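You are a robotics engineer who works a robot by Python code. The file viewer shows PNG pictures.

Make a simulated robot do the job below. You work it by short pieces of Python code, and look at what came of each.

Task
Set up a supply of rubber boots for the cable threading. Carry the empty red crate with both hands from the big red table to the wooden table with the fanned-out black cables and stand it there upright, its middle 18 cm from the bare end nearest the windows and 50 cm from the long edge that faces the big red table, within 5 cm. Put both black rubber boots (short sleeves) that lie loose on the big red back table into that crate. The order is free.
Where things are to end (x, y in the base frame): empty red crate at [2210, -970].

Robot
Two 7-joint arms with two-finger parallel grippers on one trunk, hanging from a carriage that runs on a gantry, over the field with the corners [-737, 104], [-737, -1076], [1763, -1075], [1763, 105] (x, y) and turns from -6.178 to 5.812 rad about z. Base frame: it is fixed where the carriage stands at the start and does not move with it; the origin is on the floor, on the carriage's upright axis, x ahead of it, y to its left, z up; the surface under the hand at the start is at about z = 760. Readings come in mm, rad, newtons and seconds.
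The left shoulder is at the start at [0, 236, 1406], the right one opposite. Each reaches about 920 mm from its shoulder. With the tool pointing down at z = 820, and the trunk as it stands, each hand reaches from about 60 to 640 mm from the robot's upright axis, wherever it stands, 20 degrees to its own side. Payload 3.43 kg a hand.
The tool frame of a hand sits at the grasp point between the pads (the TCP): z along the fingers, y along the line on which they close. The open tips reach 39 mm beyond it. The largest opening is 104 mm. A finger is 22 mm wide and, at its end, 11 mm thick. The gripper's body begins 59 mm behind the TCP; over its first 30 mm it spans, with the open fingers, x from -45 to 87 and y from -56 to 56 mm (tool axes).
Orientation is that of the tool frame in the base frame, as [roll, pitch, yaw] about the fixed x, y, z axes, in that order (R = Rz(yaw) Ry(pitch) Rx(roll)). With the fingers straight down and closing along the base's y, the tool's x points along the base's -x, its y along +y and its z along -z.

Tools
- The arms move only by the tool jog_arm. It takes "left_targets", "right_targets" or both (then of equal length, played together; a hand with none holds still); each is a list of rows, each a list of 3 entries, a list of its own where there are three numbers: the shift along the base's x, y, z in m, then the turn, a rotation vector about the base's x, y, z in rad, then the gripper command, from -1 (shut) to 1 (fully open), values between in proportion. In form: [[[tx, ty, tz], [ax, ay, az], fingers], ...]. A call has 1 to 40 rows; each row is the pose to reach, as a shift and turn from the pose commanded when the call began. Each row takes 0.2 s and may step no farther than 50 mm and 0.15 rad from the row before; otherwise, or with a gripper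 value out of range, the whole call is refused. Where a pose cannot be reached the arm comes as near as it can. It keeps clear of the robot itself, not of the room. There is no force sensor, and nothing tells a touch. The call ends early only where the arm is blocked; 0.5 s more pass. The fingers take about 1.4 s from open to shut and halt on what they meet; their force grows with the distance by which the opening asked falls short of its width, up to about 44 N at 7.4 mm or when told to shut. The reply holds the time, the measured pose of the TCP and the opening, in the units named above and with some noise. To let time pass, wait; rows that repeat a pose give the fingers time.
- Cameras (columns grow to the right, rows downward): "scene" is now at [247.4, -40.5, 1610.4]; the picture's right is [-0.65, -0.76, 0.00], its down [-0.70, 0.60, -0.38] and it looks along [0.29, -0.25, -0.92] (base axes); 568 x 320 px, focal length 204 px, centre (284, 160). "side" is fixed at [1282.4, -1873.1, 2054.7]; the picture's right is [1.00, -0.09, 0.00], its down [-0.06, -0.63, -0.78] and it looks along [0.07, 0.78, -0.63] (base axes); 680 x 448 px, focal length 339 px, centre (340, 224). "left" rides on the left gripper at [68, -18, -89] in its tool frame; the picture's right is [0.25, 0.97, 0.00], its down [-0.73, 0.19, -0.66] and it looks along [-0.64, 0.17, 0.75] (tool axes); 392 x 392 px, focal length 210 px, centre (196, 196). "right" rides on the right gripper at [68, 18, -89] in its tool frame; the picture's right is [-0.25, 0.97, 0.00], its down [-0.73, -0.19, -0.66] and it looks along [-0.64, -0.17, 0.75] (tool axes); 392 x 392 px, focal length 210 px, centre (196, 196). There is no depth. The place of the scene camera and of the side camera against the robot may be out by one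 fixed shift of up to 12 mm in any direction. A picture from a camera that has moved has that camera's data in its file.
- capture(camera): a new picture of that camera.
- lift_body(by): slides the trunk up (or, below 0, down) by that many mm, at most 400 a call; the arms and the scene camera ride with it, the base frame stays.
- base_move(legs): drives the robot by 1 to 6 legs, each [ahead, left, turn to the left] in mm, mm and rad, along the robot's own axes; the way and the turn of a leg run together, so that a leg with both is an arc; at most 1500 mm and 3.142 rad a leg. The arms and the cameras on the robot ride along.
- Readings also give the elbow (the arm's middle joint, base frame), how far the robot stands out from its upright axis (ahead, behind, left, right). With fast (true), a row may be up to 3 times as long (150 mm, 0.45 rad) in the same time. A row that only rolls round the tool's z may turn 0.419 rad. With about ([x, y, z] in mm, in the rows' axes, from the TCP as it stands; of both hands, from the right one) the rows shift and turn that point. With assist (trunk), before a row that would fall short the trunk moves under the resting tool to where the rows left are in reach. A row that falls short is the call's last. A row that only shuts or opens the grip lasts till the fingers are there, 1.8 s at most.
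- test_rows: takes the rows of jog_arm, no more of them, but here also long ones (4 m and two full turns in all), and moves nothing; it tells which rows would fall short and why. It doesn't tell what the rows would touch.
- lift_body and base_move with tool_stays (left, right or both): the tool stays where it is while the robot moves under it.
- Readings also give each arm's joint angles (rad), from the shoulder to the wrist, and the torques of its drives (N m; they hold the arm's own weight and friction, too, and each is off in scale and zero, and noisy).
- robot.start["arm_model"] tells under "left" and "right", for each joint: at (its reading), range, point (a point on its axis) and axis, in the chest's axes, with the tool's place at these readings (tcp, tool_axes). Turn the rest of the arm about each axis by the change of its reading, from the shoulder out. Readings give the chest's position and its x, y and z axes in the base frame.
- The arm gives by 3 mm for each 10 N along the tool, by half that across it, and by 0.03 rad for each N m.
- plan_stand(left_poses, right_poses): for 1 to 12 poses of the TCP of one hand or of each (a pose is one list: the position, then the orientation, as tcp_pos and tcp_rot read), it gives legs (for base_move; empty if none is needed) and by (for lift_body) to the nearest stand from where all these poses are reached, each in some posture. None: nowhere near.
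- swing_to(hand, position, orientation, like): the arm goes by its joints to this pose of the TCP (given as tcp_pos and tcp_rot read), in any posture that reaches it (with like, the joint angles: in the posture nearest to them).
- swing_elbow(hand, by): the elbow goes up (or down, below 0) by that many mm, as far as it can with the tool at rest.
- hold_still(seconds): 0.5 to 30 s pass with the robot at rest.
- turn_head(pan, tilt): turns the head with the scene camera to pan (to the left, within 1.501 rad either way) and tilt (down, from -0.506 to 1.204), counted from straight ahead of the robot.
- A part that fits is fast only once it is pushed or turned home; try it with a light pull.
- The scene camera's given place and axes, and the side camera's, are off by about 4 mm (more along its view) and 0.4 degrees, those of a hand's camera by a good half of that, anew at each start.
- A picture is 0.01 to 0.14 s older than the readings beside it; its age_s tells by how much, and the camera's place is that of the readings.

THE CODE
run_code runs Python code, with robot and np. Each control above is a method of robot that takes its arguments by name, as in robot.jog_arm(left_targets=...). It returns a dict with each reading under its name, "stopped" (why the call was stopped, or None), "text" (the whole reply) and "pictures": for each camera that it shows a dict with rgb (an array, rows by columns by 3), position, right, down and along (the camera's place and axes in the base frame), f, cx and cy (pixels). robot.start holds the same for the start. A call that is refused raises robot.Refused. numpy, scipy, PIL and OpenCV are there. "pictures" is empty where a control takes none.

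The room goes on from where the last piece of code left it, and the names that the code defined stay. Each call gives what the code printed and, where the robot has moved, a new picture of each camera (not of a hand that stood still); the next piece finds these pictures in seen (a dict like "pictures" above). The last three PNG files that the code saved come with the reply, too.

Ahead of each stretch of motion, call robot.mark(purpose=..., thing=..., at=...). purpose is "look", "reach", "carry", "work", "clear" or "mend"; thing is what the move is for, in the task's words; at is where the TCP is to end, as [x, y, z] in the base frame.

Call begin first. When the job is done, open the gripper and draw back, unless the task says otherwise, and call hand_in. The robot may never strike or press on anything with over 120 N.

Request:
begin()

```text
The code runs in /workdir/runs/start0.
time_s: 0.0
left_tcp_pos: [398.8, 337.9, 1086.4]
left_tcp_rot: [-3.141, 0.0, 3.141]
left_finger_gap: 103.9
left_joint angles: [0.25, -0.461, 1.154, 1.354, 1.894, 2.81, 1.644]
left_joint torques: [-0.15, 10.31, 14.4, 6.96, 0.27, -0.06, 0.16]
left_elbow: [58.1, 251.5, 1162.2]
right_tcp_pos: [232.9, -327.9, 1107.4]
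right_tcp_rot: [-3.14, 0.0, 3.142]
right_finger_gap: 104.0
right_joint angles: [0.377, -1.126, 1.187, 2.0, 1.847, 2.861, 1.471]
right_joint torques: [-0.77, 2.38, 11.99, 9.63, 0.01, -0.1, 0.07]
right_elbow: [-94.2, -198.6, 1180.7]
trunk travel left (down, up): [-420.0, 220.0]
robot x, y, heading: [-1.5, -2.1, 0.003]
stands out: [450.0, 219.0, 404.0, 394.0]
chest position: [-0.8, -0.8, 1406.5]
chest axes: [[1.0, 0.0, 0.0], [0.0, 1.0, 0.0], [0.0, 0.0, 1.0]]
head pan, tilt: [-0.707, 1.182]
at 0 s; pictures: scene, right, left, side
```

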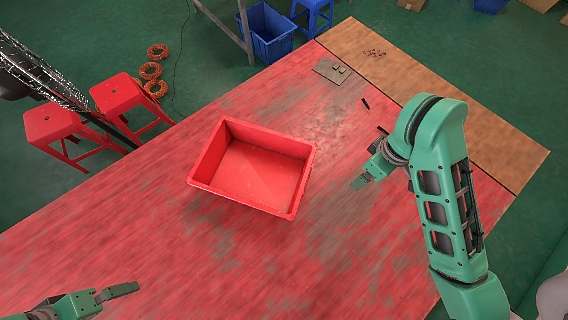

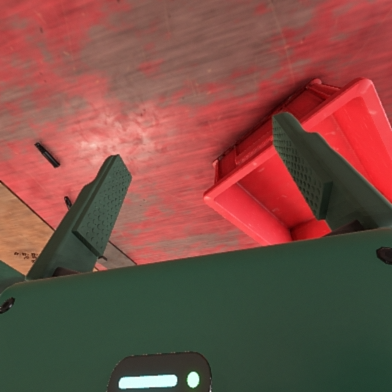

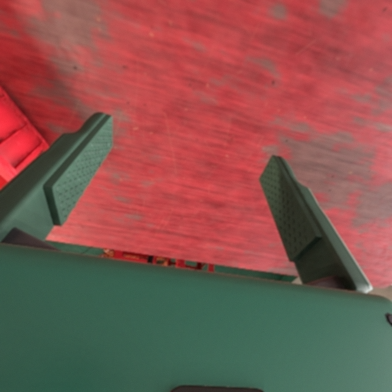

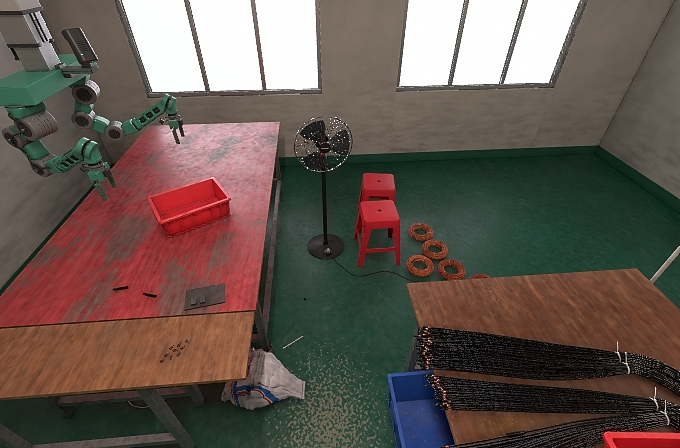

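```python
import numpy as np, cv2
from PIL import Image
S=robot.start
print(S.keys())
print(S['text'] if 'text' in S else '')
for k,p in S['pictures'].items():
    print(k,{a:(b if a!='rgb' else b.shape) for a,b in p.items()})
print(S['arm_model'])
def up(p,name,s=3,box=None):
    im=p['rgb'] if isinstance(p,dict) else p
    im=np.asarray(im).astype(np.uint8)
    if box: im=im[box[1]:box[3],box[0]:box[2]]
    Image.fromarray(cv2.resize(im,None,fx=s,fy=s,interpolation=cv2.INTER_CUBIC)).save(name)
up(S['pictures']['scene'],'a.png',3)
up(S['pictures']['side'],'b.png',2.5)
```

```text
dict_keys(['stopped', 'text', 'time_s', 'left_tcp_pos', 'left_tcp_rot', 'left_finger_gap', 'left_joint angles', 'left_joint torques', 'left_elbow', 'right_tcp_pos', 'right_tcp_rot', 'right_finger_gap', 'right_joint angles', 'right_joint torques', 'right_elbow', 'trunk travel left (down, up)', 'robot x, y, heading', 'stands out', 'chest position', 'chest axes', 'head pan, tilt', 'pictures', 'arm_model'])
time_s: 0.0
left_tcp_pos: [398.8, 337.9, 1086.4]
left_tcp_rot: [-3.141, 0.0, 3.141]
left_finger_gap: 103.9
left_joint angles: [0.25, -0.461, 1.154, 1.354, 1.894, 2.81, 1.644]
left_joint torques: [-0.15, 10.31, 14.4, 6.96, 0.27, -0.06, 0.16]
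left_elbow: [58.1, 251.5, 1162.2]
right_tcp_pos: [232.9, -327.9, 1107.4]
right_tcp_rot: [-3.14, 0.0, 3.142]
right_finger_gap: 104.0
right_joint angles: [0.377, -1.126, 1.187, 2.0, 1.847, 2.861, 1.471]
right_joint torques: [-0.77, 2.38, 11.99, 9.63, 0.01, -0.1, 0.07]
right_elbow: [-94.2, -198.6, 1180.7]
trunk travel left (down, up): [-420.0, 220.0]
robot x, y, heading: [-1.5, -2.1, 0.003]
stands out: [450.0, 219.0, 404.0, 394.0]
chest position: [-0.8, -0.8, 1406.5]
chest axes: [[1.0, 0.0, 0.0], [0.0, 1.0, 0.0], [0.0, 0.0, 1.0]]
head pan, tilt: [-0.707, 1.182]
scene {'position': array([ 247.4,  -40.5, 1610.4]), 'right': array([-0.6489, -0.7609,  0.    ]), 'down': array([-0.7037,  0.6002, -0.3802]), 'along': array([ 0.2893, -0.2467, -0.9249]), 'f': 203.8, 'cx': 284.0, 'cy': 160.0, 'age_s': 0.031, 'rgb': (320, 568, 3)}
right {'position': array([ 165.9, -311.2, 1197. ]), 'right': array([2.530e-01, 9.675e-01, 8.000e-04]), 'down': array([ 0.7291, -0.1912,  0.6572]), 'along': array([ 0.6359, -0.1657, -0.7537]), 'f': 209.6, 'cx': 196.0, 'cy': 196.0, 'age_s': 0.028, 'rgb': (392, 392, 3)}
left {'position': array([ 332. ,  320.4, 1175.7]), 'right': array([-0.254 ,  0.9672,  0.001 ]), 'down': array([0.7287, 0.1907, 0.6578]), 'along': array([ 0.636 ,  0.1678, -0.7531]), 'f': 209.6, 'cx': 196.0, 'cy': 196.0, 'age_s': 0.036, 'rgb': (392, 392, 3)}
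side {'position': array([ 1282.4, -1873.1,  2054.7]), 'right': array([ 0.9962, -0.0876,  0.    ]), 'down': array([-0.055 , -0.6253, -0.7784]), 'along': array([ 0.0682,  0.7754, -0.6278]), 'f': 338.9, 'cx': 340.0, 'cy': 224.0, 'age_s': 0.044, 'rgb': (448, 680, 3)}
{'left': {'at': [0.24993, -0.46042, 1.15314, 1.3549, 1.89421, 2.80963, 1.64427], 'range': [[-1.8675, 1.8675], [-1.15192, 2.16421], [-0.45379, 1.65806], [0.03491, 2.56563], [-2.86234, 2.86234], [-2.86234, 2.86234], [-3.00197, 3.00197]], 'point': [[0.0, 235.9, 102.8], [0.0, 235.9, 0.0], [-69.6, 218.1, -144.8], [58.4, 250.8, -245.3], [178.9, 281.6, -223.3], [399.3, 337.9, -105.8], [399.3, 337.9, -175.8]], 'axis': [[0.0, 0.0, 1.0], [0.2474, -0.9689, 0.0], [0.2474, -0.9689, 0.0], [0.2474, -0.9689, 0.0], [-0.8608, -0.2198, -0.459], [-0.8638, 0.0635, 0.4999], [-0.0004, 0.0001, 1.0]], 'slides': [False, False, False, False, False, False, False], 'tcp': [399.4, 337.8, -320.3], 'tool_axes': [[-1.0, -0.0002, -0.0003], [-0.0002, 1.0, -0.0001], [0.0004, -0.0001, -1.0]]}, 'right': {'at': [0.37717, -1.12626, 1.1863, 2.00067, 1.84743, 2.86007, 1.47044], 'range': [[-1.8675, 1.8675], [-1.15192, 2.16421], [-0.45379, 1.65806], [0.03491, 2.56563], [-2.86234, 2.86234], [-2.86234, 2.86234], [-3.00197, 3.00197]], 'point': [[0.0, -235.9, 102.8], [0.0, -235.9, 0.0], [-135.7, -182.2, -69.5], [-91.9, -199.5, -228.7], [23.4, -245.2, -205.1], [233.5, -328.4, -84.6], [233.5, -328.4, -154.6]], 'axis': [[0.0, 0.0, -1.0], [-0.3682, -0.9297, 0.0], [-0.3682, -0.9297, 0.0], [-0.3682, -0.9297, 0.0], [0.8204, -0.3249, 0.4706], [0.8618, -0.087, -0.4997], [0.0006, 0.0002, -1.0]], 'slides': [False, False, False, False, False, False, False], 'tcp': [233.6, -328.3, -299.1], 'tool_axes': [[-1.0, 0.0004, -0.0006], [0.0004, 1.0, 0.0002], [0.0006, 0.0002, -1.0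]]}}
at 0 s; pictures: a.png, b.png
```

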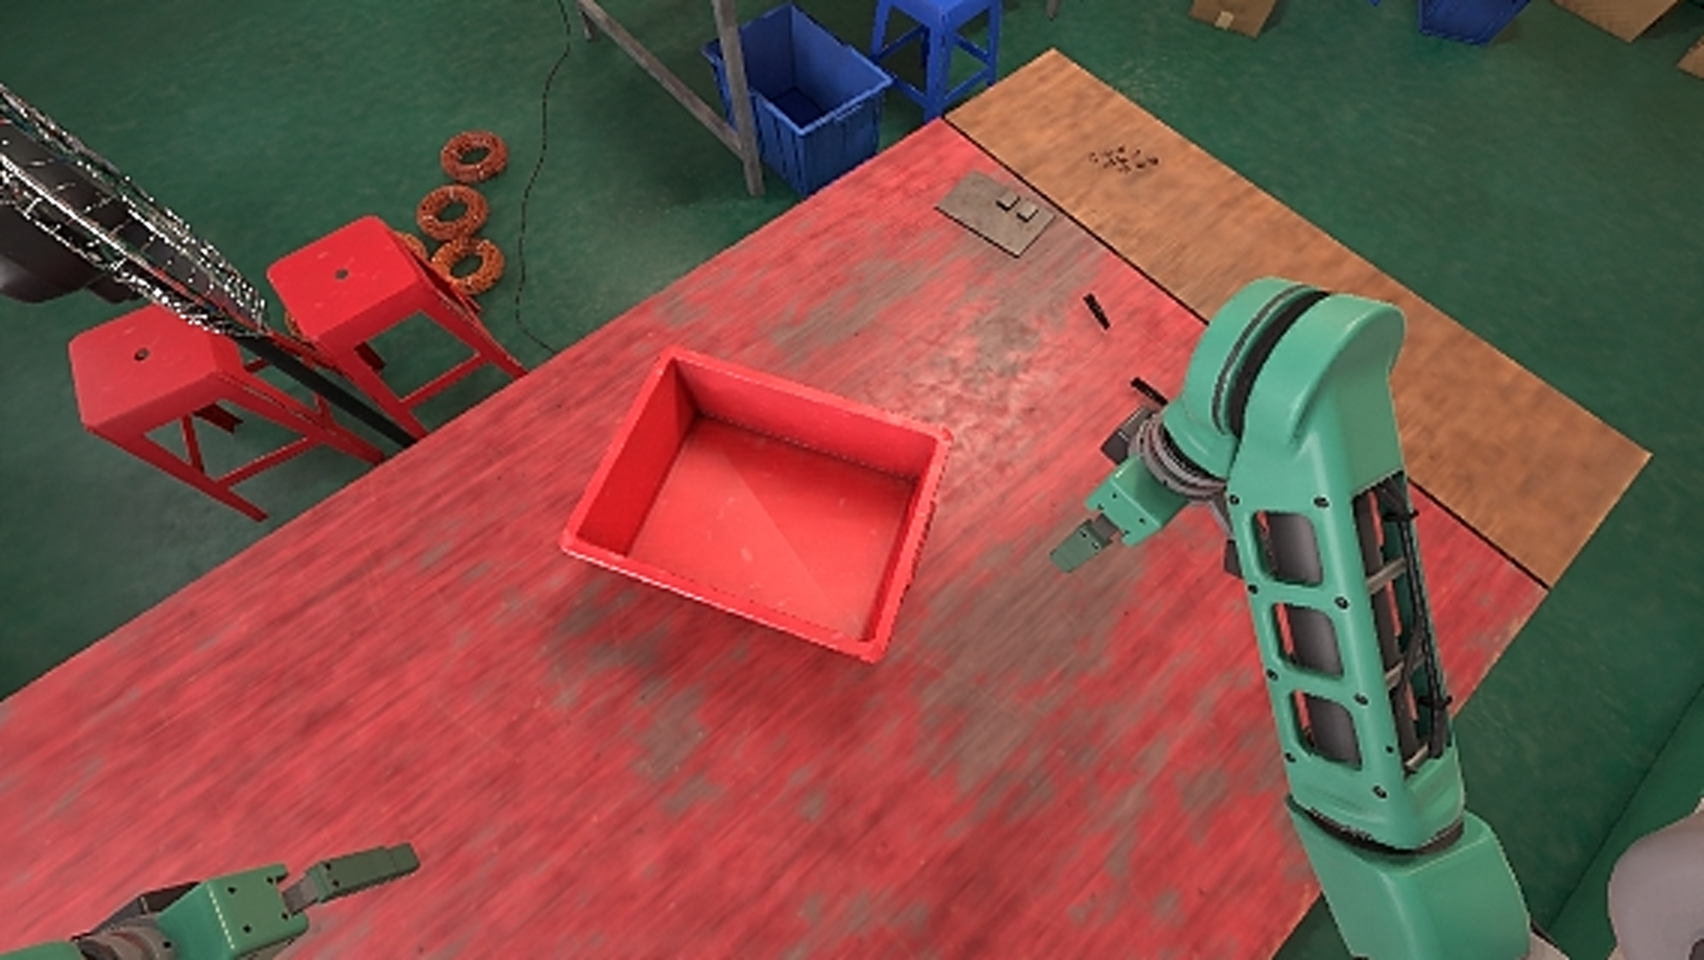

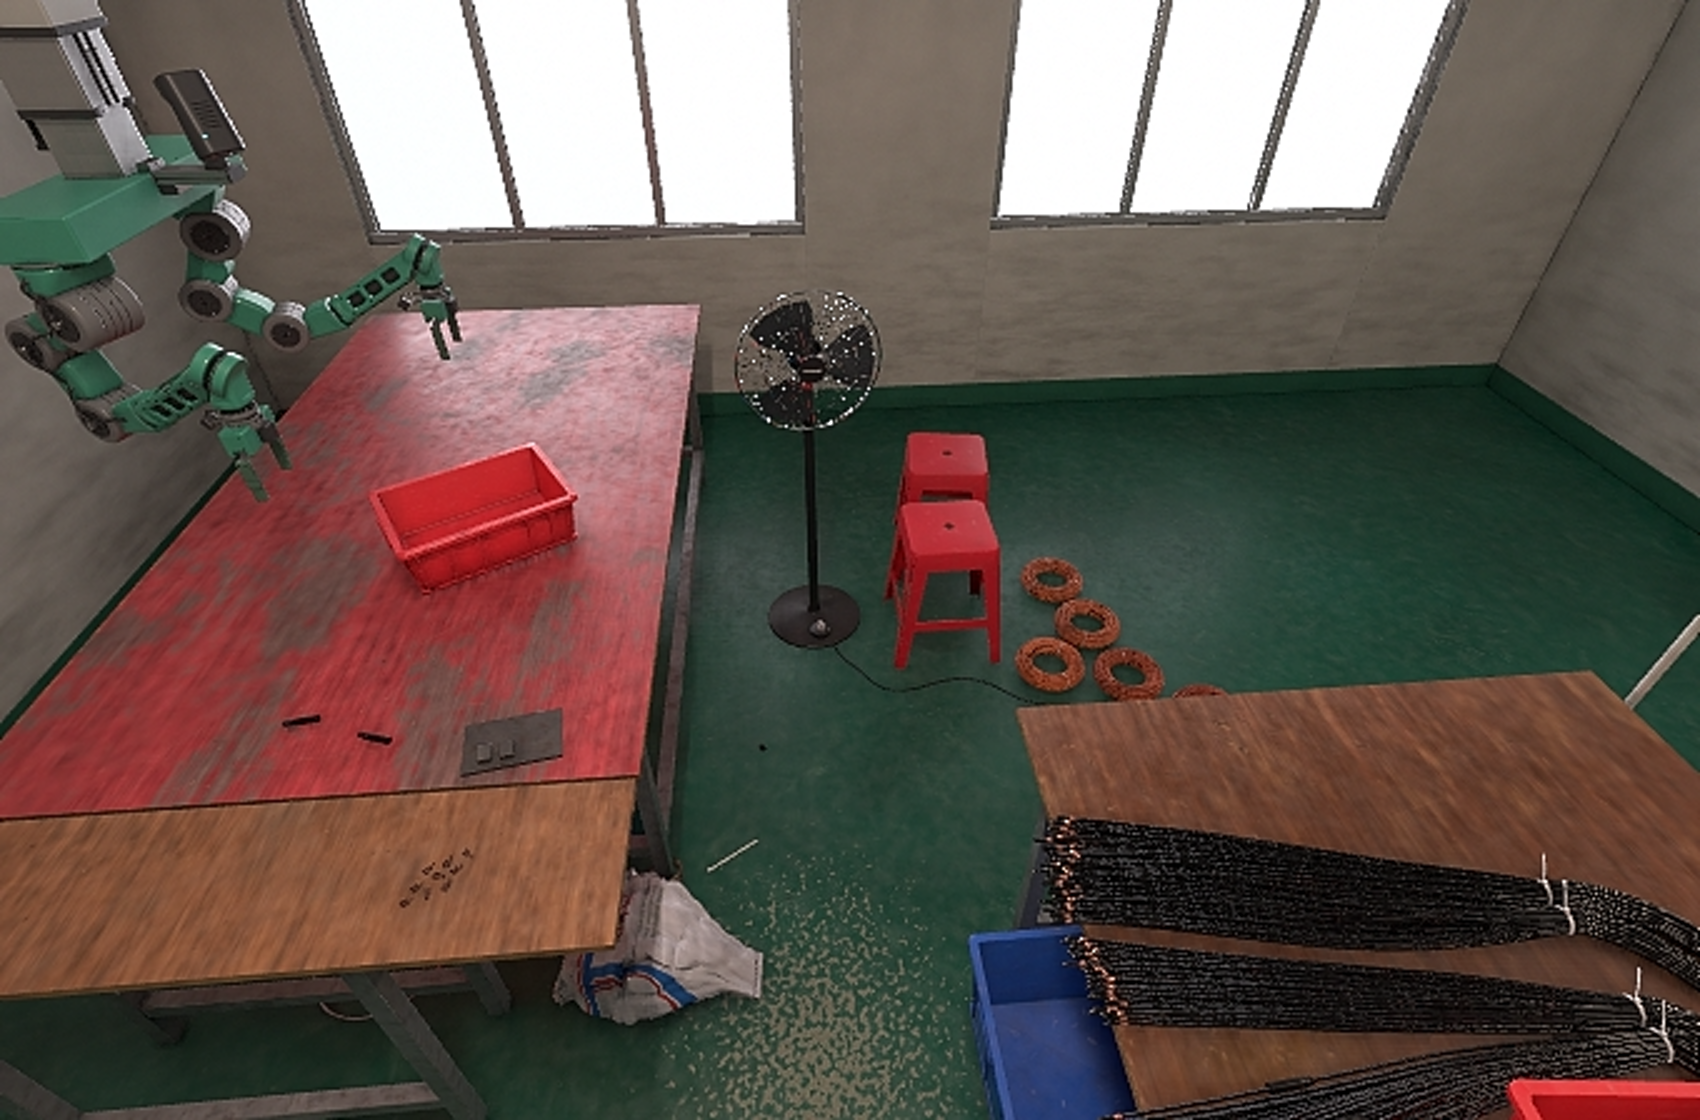

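```python
def ray(p,u,v):
    d=np.array(p['along'])+np.array(p['right'])*(u-p['cx'])/p['f']+np.array(p['down'])*(v-p['cy'])/p['f']
    return np.array(p['position'],float),d/np.linalg.norm(d)
def onz(p,u,v,z):
    o,d=ray(p,u,v); return o+d*(z-o[2])/d[2]
def tri(*obs):
    A=np.zeros((3,3));b=np.zeros(3);rs=[]
    for p,u,v in obs:
        o,d=ray(p,u,v);M=np.eye(3)-np.outer(d,d);A+=M;b+=M@o;rs.append((o,M))
    x=np.linalg.solve(A,b)
    return x.round(1),[round(float(np.linalg.norm(M@(x-o))),1) for o,M in rs]
def proj(p,X):
    d=np.array(X,float)-p['position'];z=d@p['along']
    return np.array([p['cx']+p['f']*(d@p['right'])/z,p['cy']+p['f']*(d@p['down'])/z])
def crop(p,name,box,s=8,step=10,pts=None):
    im=np.asarray(p['rgb']).astype(np.uint8)[box[1]:box[3],box[0]:box[2]]
    im=cv2.resize(im,None,fx=s,fy=s,interpolation=cv2.INTER_CUBIC).copy()
    # coordinates: continuous, pixel i spans i..i+1
    for u in range((box[0]//step+1)*step,box[2],step):
        x=int((u-box[0])*s); cv2.line(im,(x,0),(x,8),(255,255,0),1); cv2.putText(im,str(u),(x-12,20),0,0.4,(255,255,0),1)
    for v in range((box[1]//step+1)*step,box[3],step):
        y=int((v-box[1])*s); cv2.line(im,(0,y),(8,y),(255,255,0),1); cv2.putText(im,str(v),(10,y+4),0,0.4,(255,255,0),1)
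    if pts is not None:
        for X in pts:
            q=proj(p,X); cv2.circle(im,(int((q[0]-box[0])*s),int((q[1]-box[1])*s)),3,(0,255,255),-1)
    Image.fromarray(im).save(name)
P0=S['pictures']
crop(P0['scene'],'a.png',(175,100,335,235),8)
crop(P0['side'],'b.png',(135,165,245,250),11)
crop(P0['right'],'c.png',(190,60,392,260),6)
```

```text
at 0 s; pictures: a.png, b.png, c.png
```

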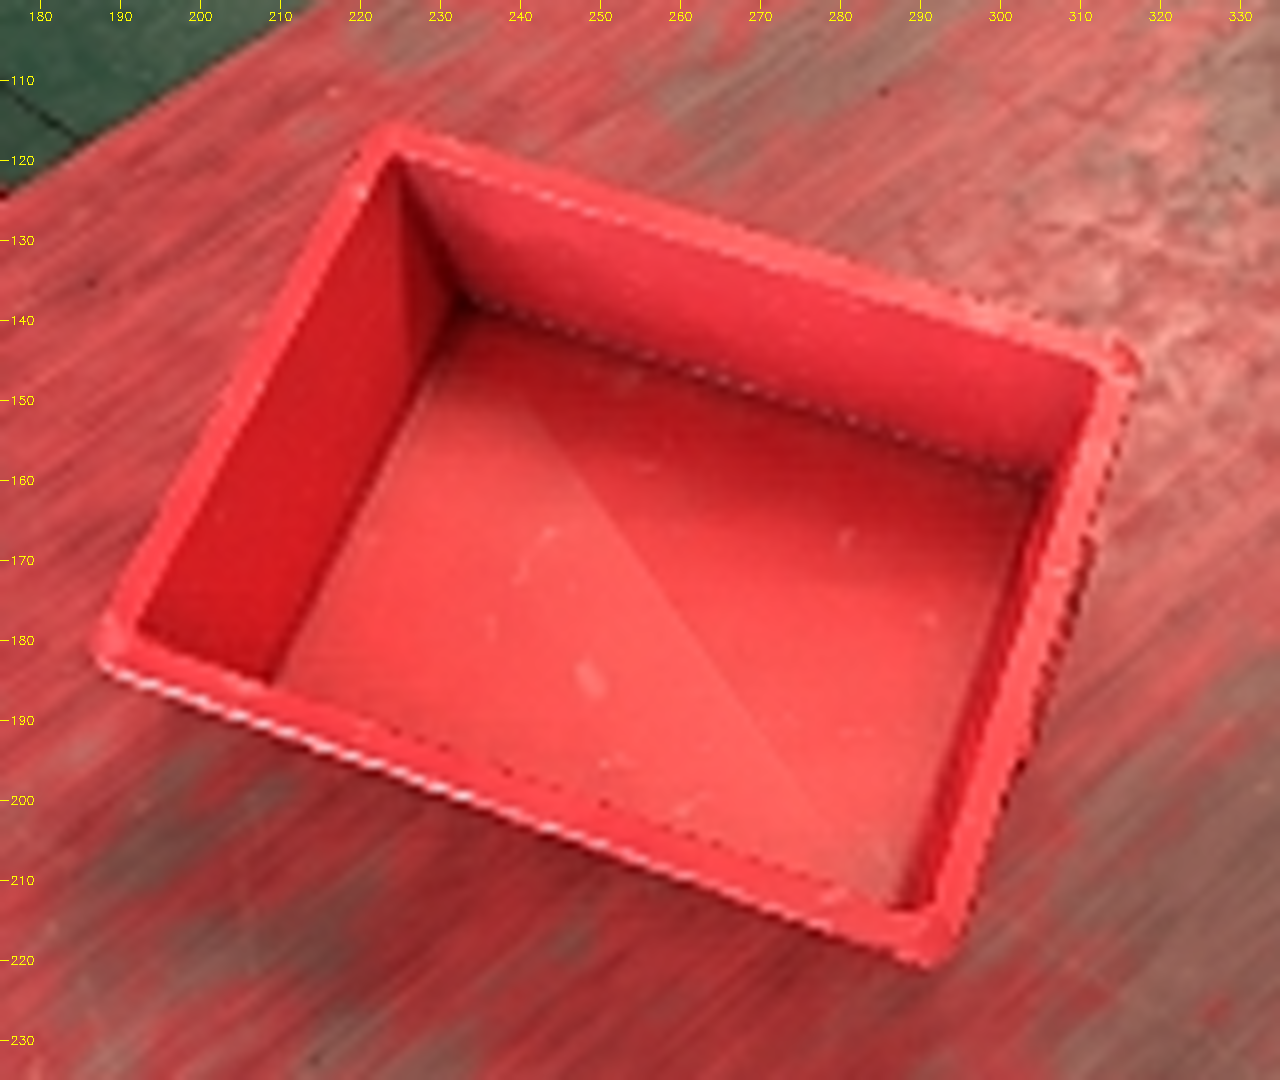

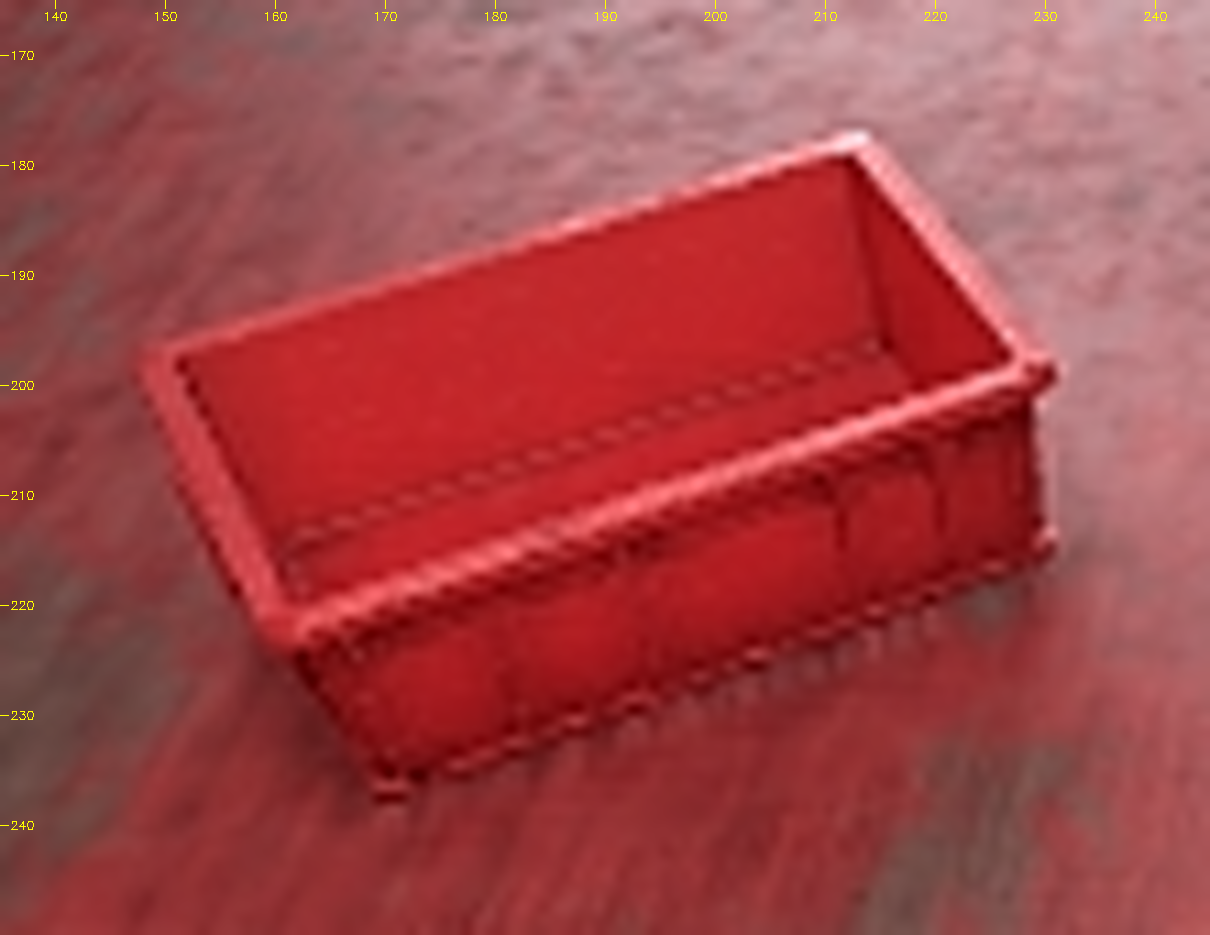

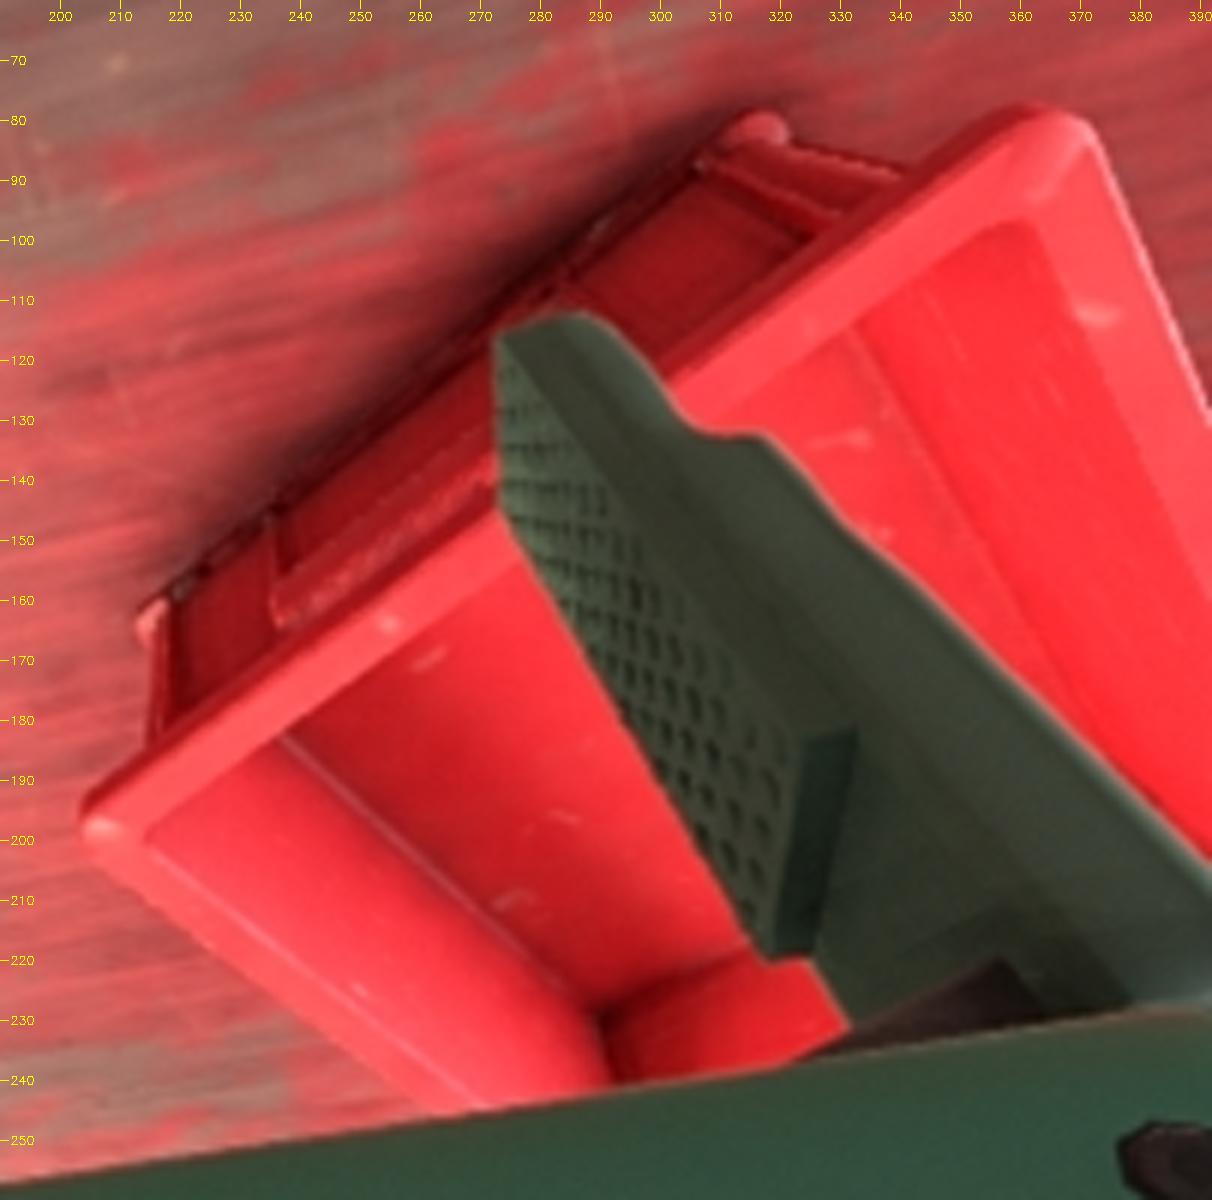

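```python
sc,sd,rt=P0['scene'],P0['side'],P0['right']
print('A',tri((sc,224,119.3),(sd,227.5,198)))
print('B',tri((sc,312.3,146.5),(sd,161,220.5)), tri((sc,312.3,146.5),(rt,214,200)),tri((sd,161,220.5),(rt,214,200)))
print('C',tri((sc,291.5,214),(sd,150.5,197.5)), tri((sc,291.5,214),(rt,361,96.5)),tri((sd,150.5,197.5),(rt,361,96.5)))
print('D',tri((sc,192,178.5),(sd,212.5,179)))
crop(P0['scene'],'a.png',(350,85,410,145),16,5)
crop(P0['side'],'b.png',(105,275,165,310),18,5)
crop(P0['right'],'c.png',(20,130,110,220),12,5)
```

```text
A (array([ 761.2, -157.4,  910.1]), [1.6, 1.6])
B (array([ 438.4, -345.2,  911.2]), [0.0, 0.0]) (array([ 440.9, -348.8,  896.2]), [3.0, 3.0]) (array([ 433.5, -342.8,  905.8]), [3.8, 3.8])
C (array([ 304.1, -117.3,  913.7]), [3.6, 3.6]) (array([ 301.9, -120.4,  901.1]), [0.1, 0.1]) (array([ 303.3, -118.1,  908.4]), [6.7, 6.7])
D (array([628. ,  71.1, 909.4]), [1.9, 1.9])
at 0 s; pictures: a.png, b.png, c.png
```

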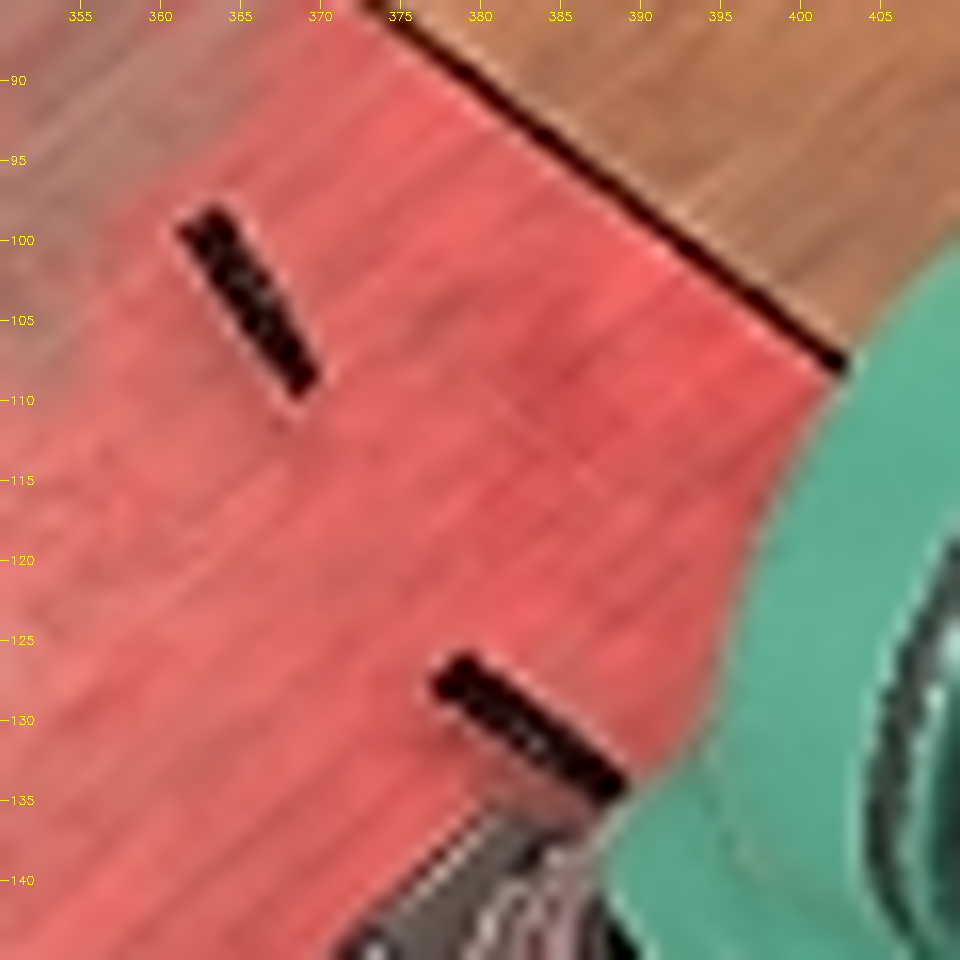

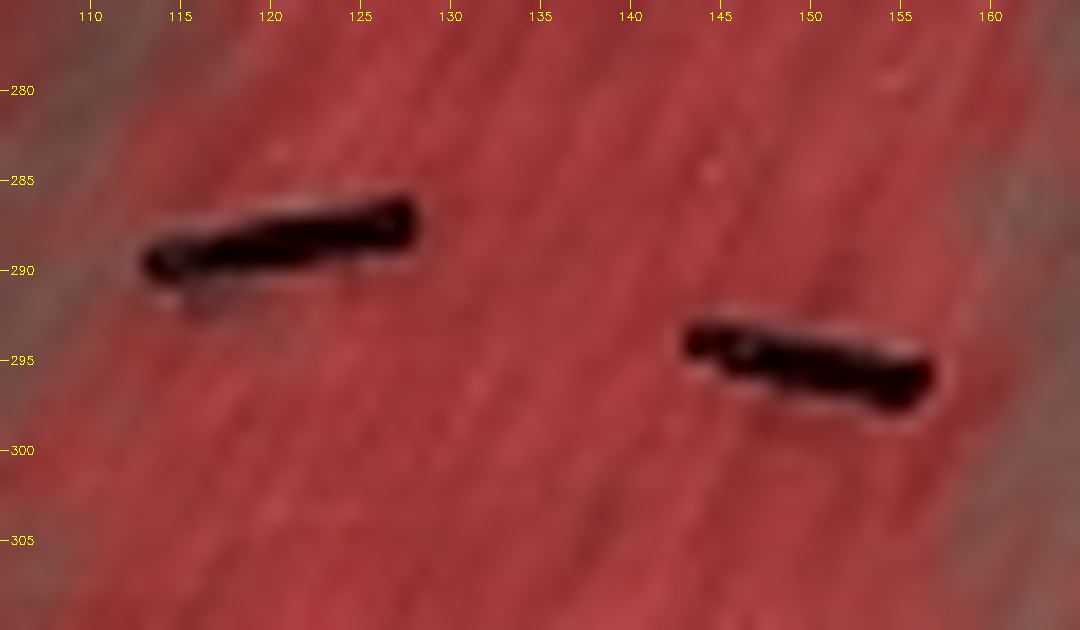

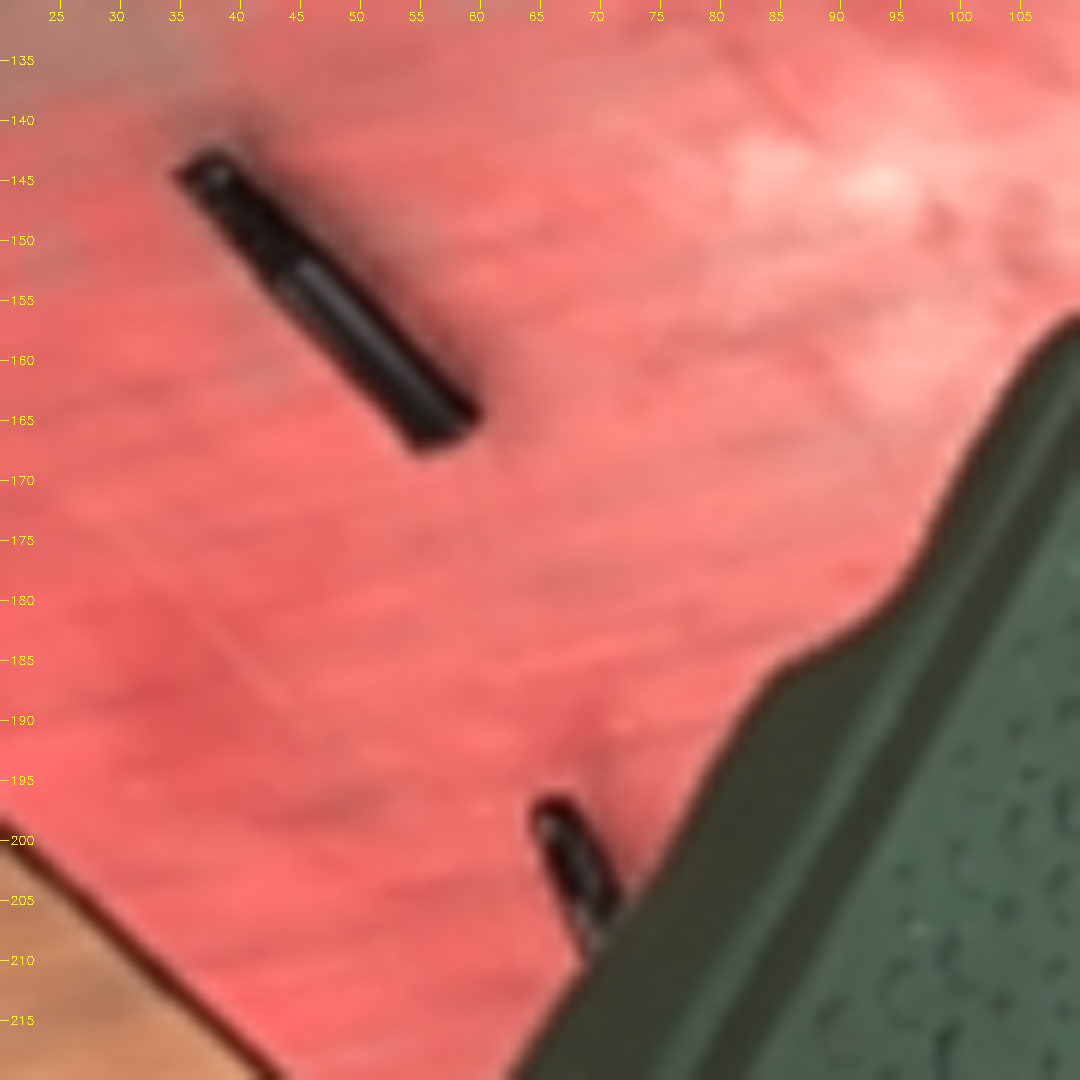

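```python
print('b1 thick',tri((sc,377.9,127.2),(sd,128,287.3)),tri((sc,377.9,127.2),(rt,57.5,166)),tri((sd,128,287.3),(rt,57.5,166)))
print('b1 thin',tri((sc,388.7,134.6),(sd,113,289.7)),tri((sc,388.7,134.6),(rt,36.5,143.7)),tri((sd,113,289.7),(rt,36.5,143.7)))
print('b2 thick',tri((sc,362.3,98.6),(sd,156.5,296.4)))
print('b2 thin',tri((sc,369.3,109.2),(sd,143,293.9)),tri((sc,369.3,109.2),(rt,65.7,196.7)))
for n,(p,u,v) in dict(a=(sc,377.9,127.2),b=(sc,388.7,134.6),c=(sc,362.3,98.6),d=(sc,369.3,109.2),a2=(rt,57.5,166),b2=(rt,36.5,143.7),d2=(rt,65.7,196.7),a3=(sd,128,287.3),b3=(sd,113,289.7),c3=(sd,156.5,296.4),d3=(sd,143,293.9)).items():
    print(n,onz(p,u,v,766).round(1))
for z in (700,750,760,800):
    print(z,onz(sd,407,283.6,z).round(),onz(sd,636,268.5,z).round(),onz(sd,455,445,z).round(), onz(sd,426,327,z).round(), onz(sd,620,352,z).round())
print('fan', onz(sd,325.5,246,20))
for y in (100,150,200,250,300): print(onz(sd,323,116,0)*0+ray(sd,323,116)[0]+ray(sd,323,116)[1]*(y+1873)/ray(sd,323,116)[1][1])
print('red table corner',tri((sc,314.5,39),(sd,255.2,310.5)), 'wood',tri((sc,351.5,16),(sd,246,378)))
crop(P0['side'],'a.png',(380,250,680,448),5,20,pts=[[2210,-970,760]])
```

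```text
b1 thick (array([ 349.7, -701.8,  784.3]), [3.8, 3.8]) (array([ 349.3, -709.6,  769.6]), [5.1, 5.1]) (array([ 347.3, -695. ,  777.3]), [1.4, 1.4])
b1 thin (array([ 288.3, -710.7,  785. ]), [0.1, 0.1]) (array([ 291.8, -732.1,  751.3]), [4.9, 4.9]) (array([ 284. , -703. ,  777.2]), [1.9, 1.9])
b2 thick (array([ 506.9, -772. ,  784.8]), [3.3, 3.3])
b2 thin (array([ 440.3, -750.4,  785.1]), [1.1, 1.1]) (array([ 446.3, -766. ,  759.3]), [5.8, 5.8])
a [ 348.7 -718.9  766. ]
b [ 289.4 -726.   766. ]
c [ 510.  -790.6  766. ]
d [ 443.8 -767.6  766. ]
a2 [ 351.  -706.3  766. ]
b2 [ 288.6 -712.1  766. ]
d2 [ 441.6 -751.3  766. ]
a3 [ 340.3 -684.   766. ]
b3 [ 273.3 -693.4  766. ]
c3 [ 498.6 -754.5  766. ]
d3 [ 428.7 -733.2  766. ]
700 [1735. -725.  700.] [3010. -729.  700.] [ 1724. -1470.   700.] [1759. -991.  700.] [ 2562. -1187.   700.]
750 [1718. -767.  750.] [2946. -771.  750.] [ 1708. -1485.   750.] [ 1742. -1023.   750.] [ 2514. -1212.   750.]
760 [1715. -776.  760.] [2934. -779.  760.] [ 1705. -1488.   760.] [ 1738. -1030.   760.] [ 2505. -1217.   760.]
800 [1702. -810.  800.] [2883. -813.  800.] [ 1692. -1500.   800.] [ 1724. -1056.   800.] [ 2467. -1238.   800.]
fan [1348.41072207  342.25076831   20.        ]
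[1354.45439893   99.9        1289.44945753]
[1356.28041006  149.9        1270.05638752]
[1358.10642118  199.9        1250.66331751]
[1359.93243231  249.9        1231.27024751]
[1361.75844343  299.9        1211.8771775 ]
red table corner (array([ 977.6, -891.7,  778.8]), [4.6, 4.6]) wood (array([  975.3, -1206.2,   779.9]), [5.0, 5.0])
at 0 s; pictures: a.png
```

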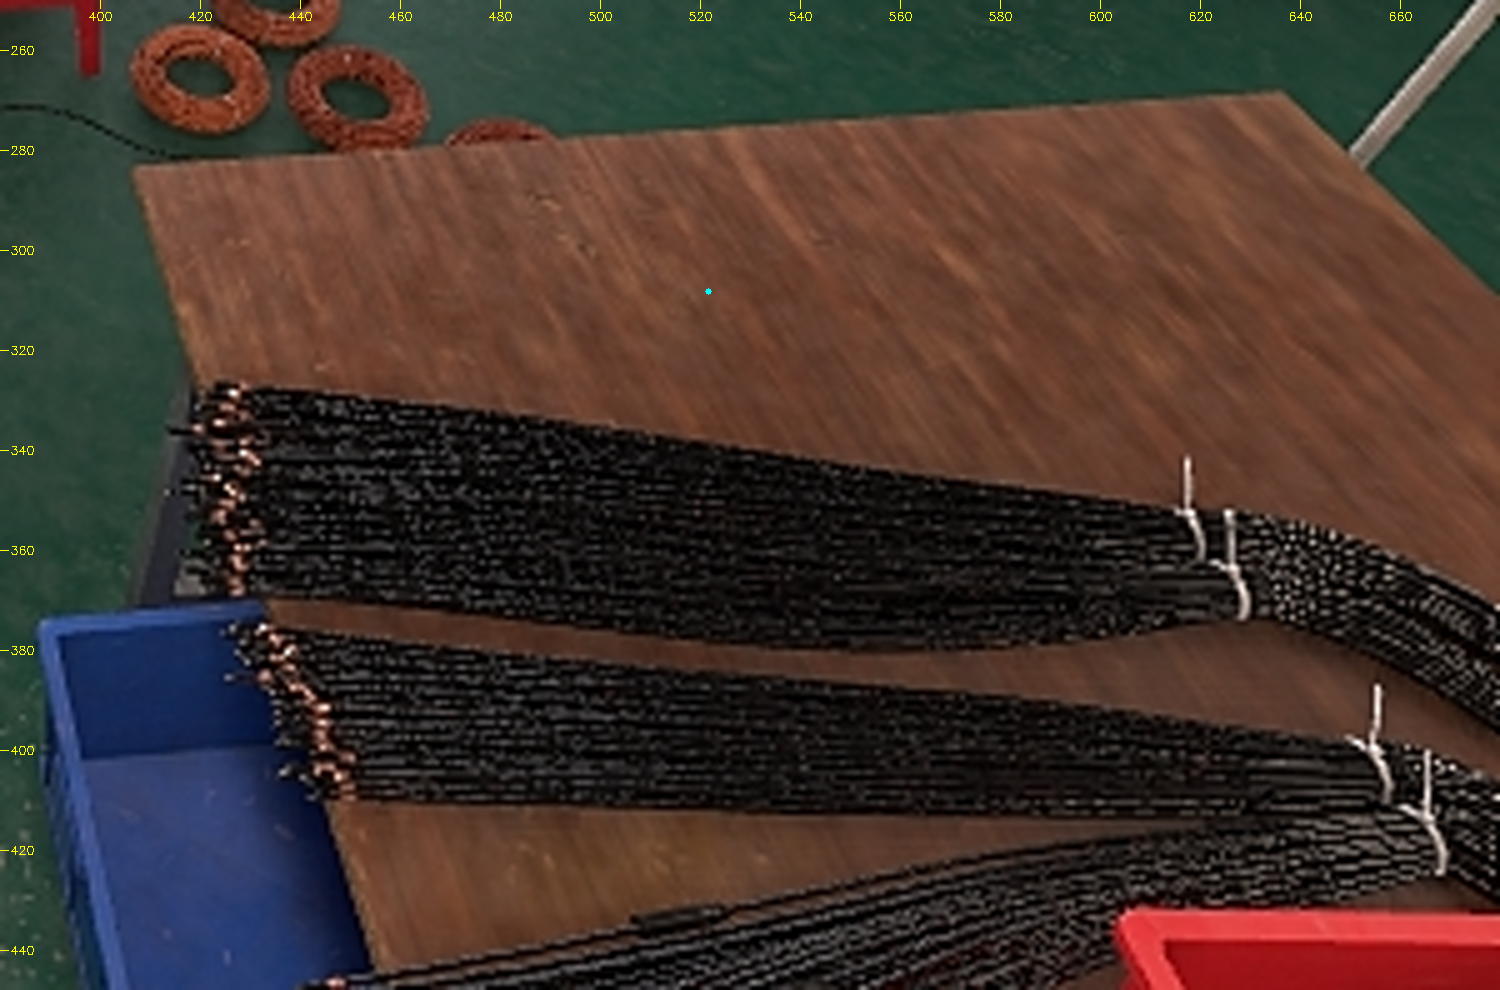

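```python
from scipy.spatial.transform import Rotation as Rot
for z in (895,900,905):
    print(z,[onz(sc,u,v,z)[:2].round() for u,v in [(224,119.3),(312.3,146.5),(291.5,214),(192,178.5)]],[onz(rt,u,v,z)[:2].round() for u,v in [(214,200),(361,96.5)]])
print('bottom',[onz(sc,u,v,765)[:2].round() for u,v in [(232,138),(305,160.5)]], onz(rt,290,229,765).round())
print('cable edge',[onz(sd,u,v,785)[:2].round() for u,v in [(426,327),(460,329.5),(480,332),(500,335),(540,341.5),(580,347),(615,352)]])
def Rdown(yaw): return Rot.from_euler('z',yaw)*Rot.from_matrix(np.diag([-1.,1,-1]))
def Rz2(h): return np.array([[np.cos(h),-np.sin(h)],[np.sin(h),np.cos(h)]])
cur={'left':(np.array(S['left_tcp_pos']),Rot.from_euler('xyz',S['left_tcp_rot'])),'right':(np.array(S['right_tcp_pos']),Rot.from_euler('xyz',S['right_tcp_rot']))}
def test_at(stand,hand,poses,dz=0):
    rows=[]
    for (x,y,z,yaw) in poses:
        q=Rz2(-stand[2])@(np.array([x,y])-stand[:2])
        P=np.array([q[0],q[1],z-dz]);R=Rdown(yaw-stand[2])
        rows.append([((P-cur[hand][0])/1000).tolist(),(R*cur[hand][1].inv()).as_rotvec().tolist(),1])
    r=robot.test_rows(**{hand+'_targets':rows})
    return r['text']
d=np.radians
C=np.array([535,-139.]);n=np.array([-np.sin(d(30)),np.cos(d(30))])
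for stand in ([126,-372,d(30)],[100,-350,d(20)],[85,-319,d(15)]):
    stand=np.array(stand)
    print(stand)
    gr=C-n*140;gl=C+n*140
    print(test_at(stand,'right',[(320,-708,900,d(6)),(320,-708,800,d(6)),(320,-708,980,d(6)),(500,-170,980,d(30)),(500,-170,830,d(30)),(500,-170,980,d(30)),(476,-765,950,d(-19)),(476,-765,800,d(-19)),(476,-765,980,d(-19)),(*gr,980,d(30)),(*gr,885,d(30))]))
    print(test_at(stand,'left',[(*gl,980,d(30)),(*gl,885,d(30))]))
```

```text
895 [array([ 771., -161.]), array([ 443., -352.]), array([ 302., -121.]), array([634.,  72.])] [array([ 440., -346.]), array([ 305., -116.])]
900 [array([ 767., -160.]), array([ 441., -350.]), array([ 302., -121.]), array([631.,  72.])] [array([ 435., -346.]), array([ 302., -120.])]
905 [array([ 763., -159.]), array([ 440., -348.]), array([ 302., -120.]), array([629.,  71.])] [array([ 430., -345.]), array([ 300., -123.])]
bottom [array([ 755., -153.]), array([ 449., -336.])] [ 740. -153.  765.]
cable edge [array([ 1729., -1046.]), array([ 1872., -1071.]), array([ 1952., -1090.]), array([ 2031., -1112.]), array([ 2183., -1156.]), array([ 2334., -1195.]), array([ 2461., -1228.])]
[ 126.         -372.            0.52359878]
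right hand would fall short: row 4, 5 (row 4: joint 2, 4 at its end (1 is at the shoulder); short by 485.0 mm and 0.367 rad; another posture of the arm reaches the last pose; with assist the robot looks for a place from which the rows are in reach)
every row is in reach
[ 1.0000000e+02 -3.5000000e+02  3.4906585e-01]
every row is in reach
every row is in reach
[ 8.50000000e+01 -3.19000000e+02  2.61799388e-01]
every row is in reach
every row is in reach
at 0 s; pictures: scene, side
```

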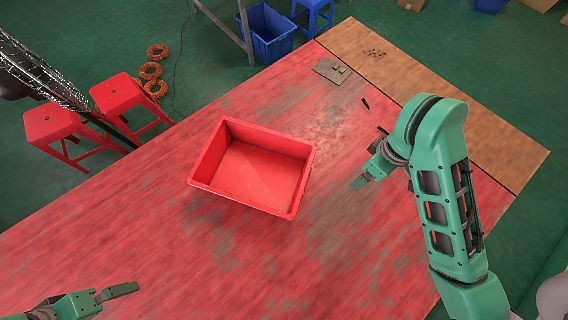

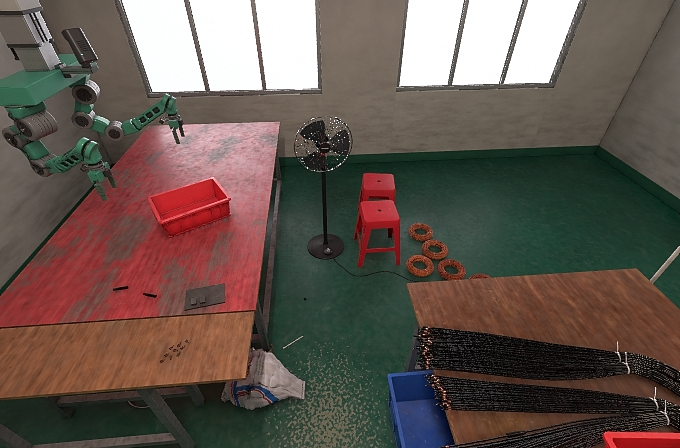

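```python
last=S
def pose(h,r=None):
    r=r or last
    return np.array(r[h+'_tcp_pos'],float),Rot.from_euler('xyz',r[h+'_tcp_rot'])
def leg_to(tx,ty,th,frm=None):
    x,y,h=frm if frm is not None else last['robot x, y, heading']
    q=Rz2(-h)@np.array([tx-x,ty-y]);t=th-h
    if abs(t)>1e-4:
        V=np.array([[np.sin(t),-(1-np.cos(t))],[1-np.cos(t),np.sin(t)]])/t
        q=np.linalg.solve(V,q)
    return [float(q[0]),float(q[1]),float(t)]
robot.mark(purpose='reach',thing='black rubber boot',at=[320,-708,802])
last=robot.base_move(legs=[leg_to(100,-350,d(20))])
print(last['text'])
```

```text
time_s: 2.6
left_tcp_pos: [360.6, 104.3, 1085.4]
left_tcp_rot: [3.14, 0.001, -2.791]
left_finger_gap: 103.9
left_joint angles: [0.25, -0.461, 1.154, 1.354, 1.894, 2.81, 1.644]
left_joint torques: [0.06, 10.6, 14.88, 7.39, 0.23, 0.0, 0.08]
left_elbow: [68.2, -93.3, 1158.3]
right_tcp_pos: [432.3, -577.4, 1107.5]
right_tcp_rot: [3.14, 0.0, -2.792]
right_finger_gap: 104.0
right_joint angles: [0.377, -1.126, 1.187, 2.0, 1.847, 2.861, 1.471]
right_joint torques: [-0.71, 2.39, 12.48, 9.38, -0.03, -0.08, 0.03]
right_elbow: [84.0, -568.3, 1179.5]
trunk travel left (down, up): [-420.0, 220.0]
robot x, y, heading: [104.0, -349.2, 0.352]
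stands out: [450.0, 219.0, 404.0, 395.0]
chest position: [101.6, -349.9, 1406.8]
chest axes: [[0.9394, 0.3428, 0.0], [-0.3428, 0.9394, -0.0003], [-0.0001, 0.0002, 1.0]]
head pan, tilt: [-0.707, 1.182]
at 3 s; pictures: scene, right, left, side
```

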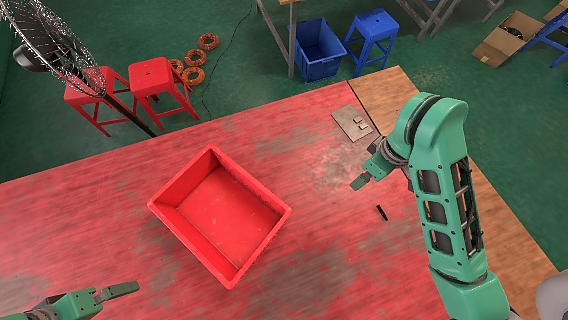

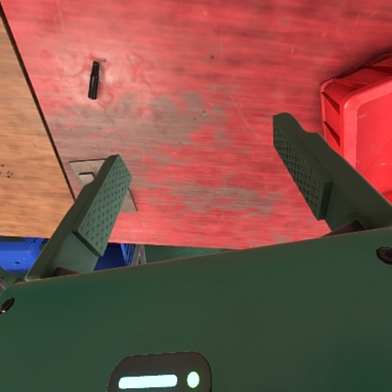

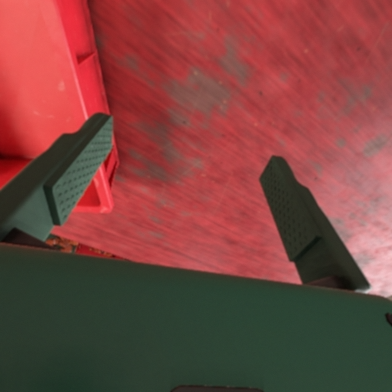

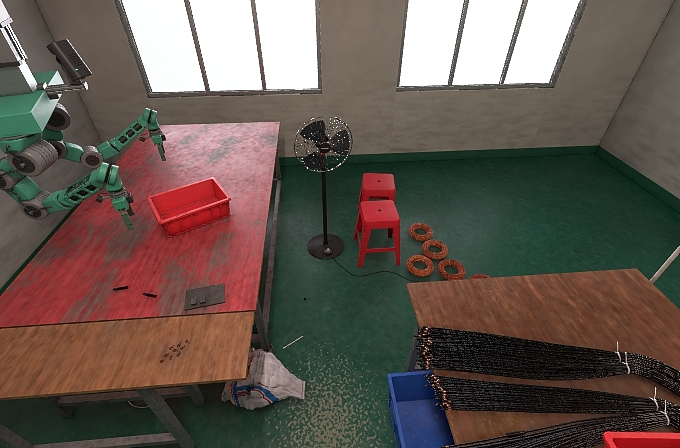

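```python
P1=dict(seen)
crop(P1['right'],'a.png',(60,45,130,115),14,5)
crop(P1['scene'],'b.png',(140,135,400,300),6,10)
crop(P1['left'],'c.png',(0,0,160,240),5,10)
for k in P1: print(k,{a:b for a,b in P1[k].items() if a!='rgb'})
```

```text
scene {'position': array([ 347.6, -303.5, 1610.4]), 'right': array([-3.488e-01, -9.372e-01,  2.000e-04]), 'down': array([-0.8668,  0.3225, -0.3804]), 'along': array([ 0.3565, -0.1328, -0.9248]), 'f': 203.8, 'cx': 284.0, 'cy': 160.0, 'age_s': 0.033}
right {'position': array([ 364.9, -586.2, 1196.8]), 'right': array([-0.0944,  0.9955,  0.001 ]), 'down': array([0.7502, 0.0705, 0.6575]), 'along': array([ 0.6544,  0.0628, -0.7535]), 'f': 209.6, 'cx': 196.0, 'cy': 196.0, 'age_s': 0.03}
left {'position': array([ 303.2,   63.5, 1176. ]), 'right': array([-5.695e-01,  8.219e-01, -8.000e-04]), 'down': array([0.6191, 0.4297, 0.6574]), 'along': array([ 0.5407,  0.3739, -0.7536]), 'f': 209.6, 'cx': 196.0, 'cy': 196.0, 'age_s': 0.038}
side {'position': array([ 1282.4, -1873.1,  2054.7]), 'right': array([ 0.9962, -0.0876,  0.    ]), 'down': array([-0.055 , -0.6253, -0.7784]), 'along': array([ 0.0682,  0.7754, -0.6278]), 'f': 338.9, 'cx': 340.0, 'cy': 224.0, 'age_s': 0.046}
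at 3 s; pictures: a.png, b.png, c.png
```

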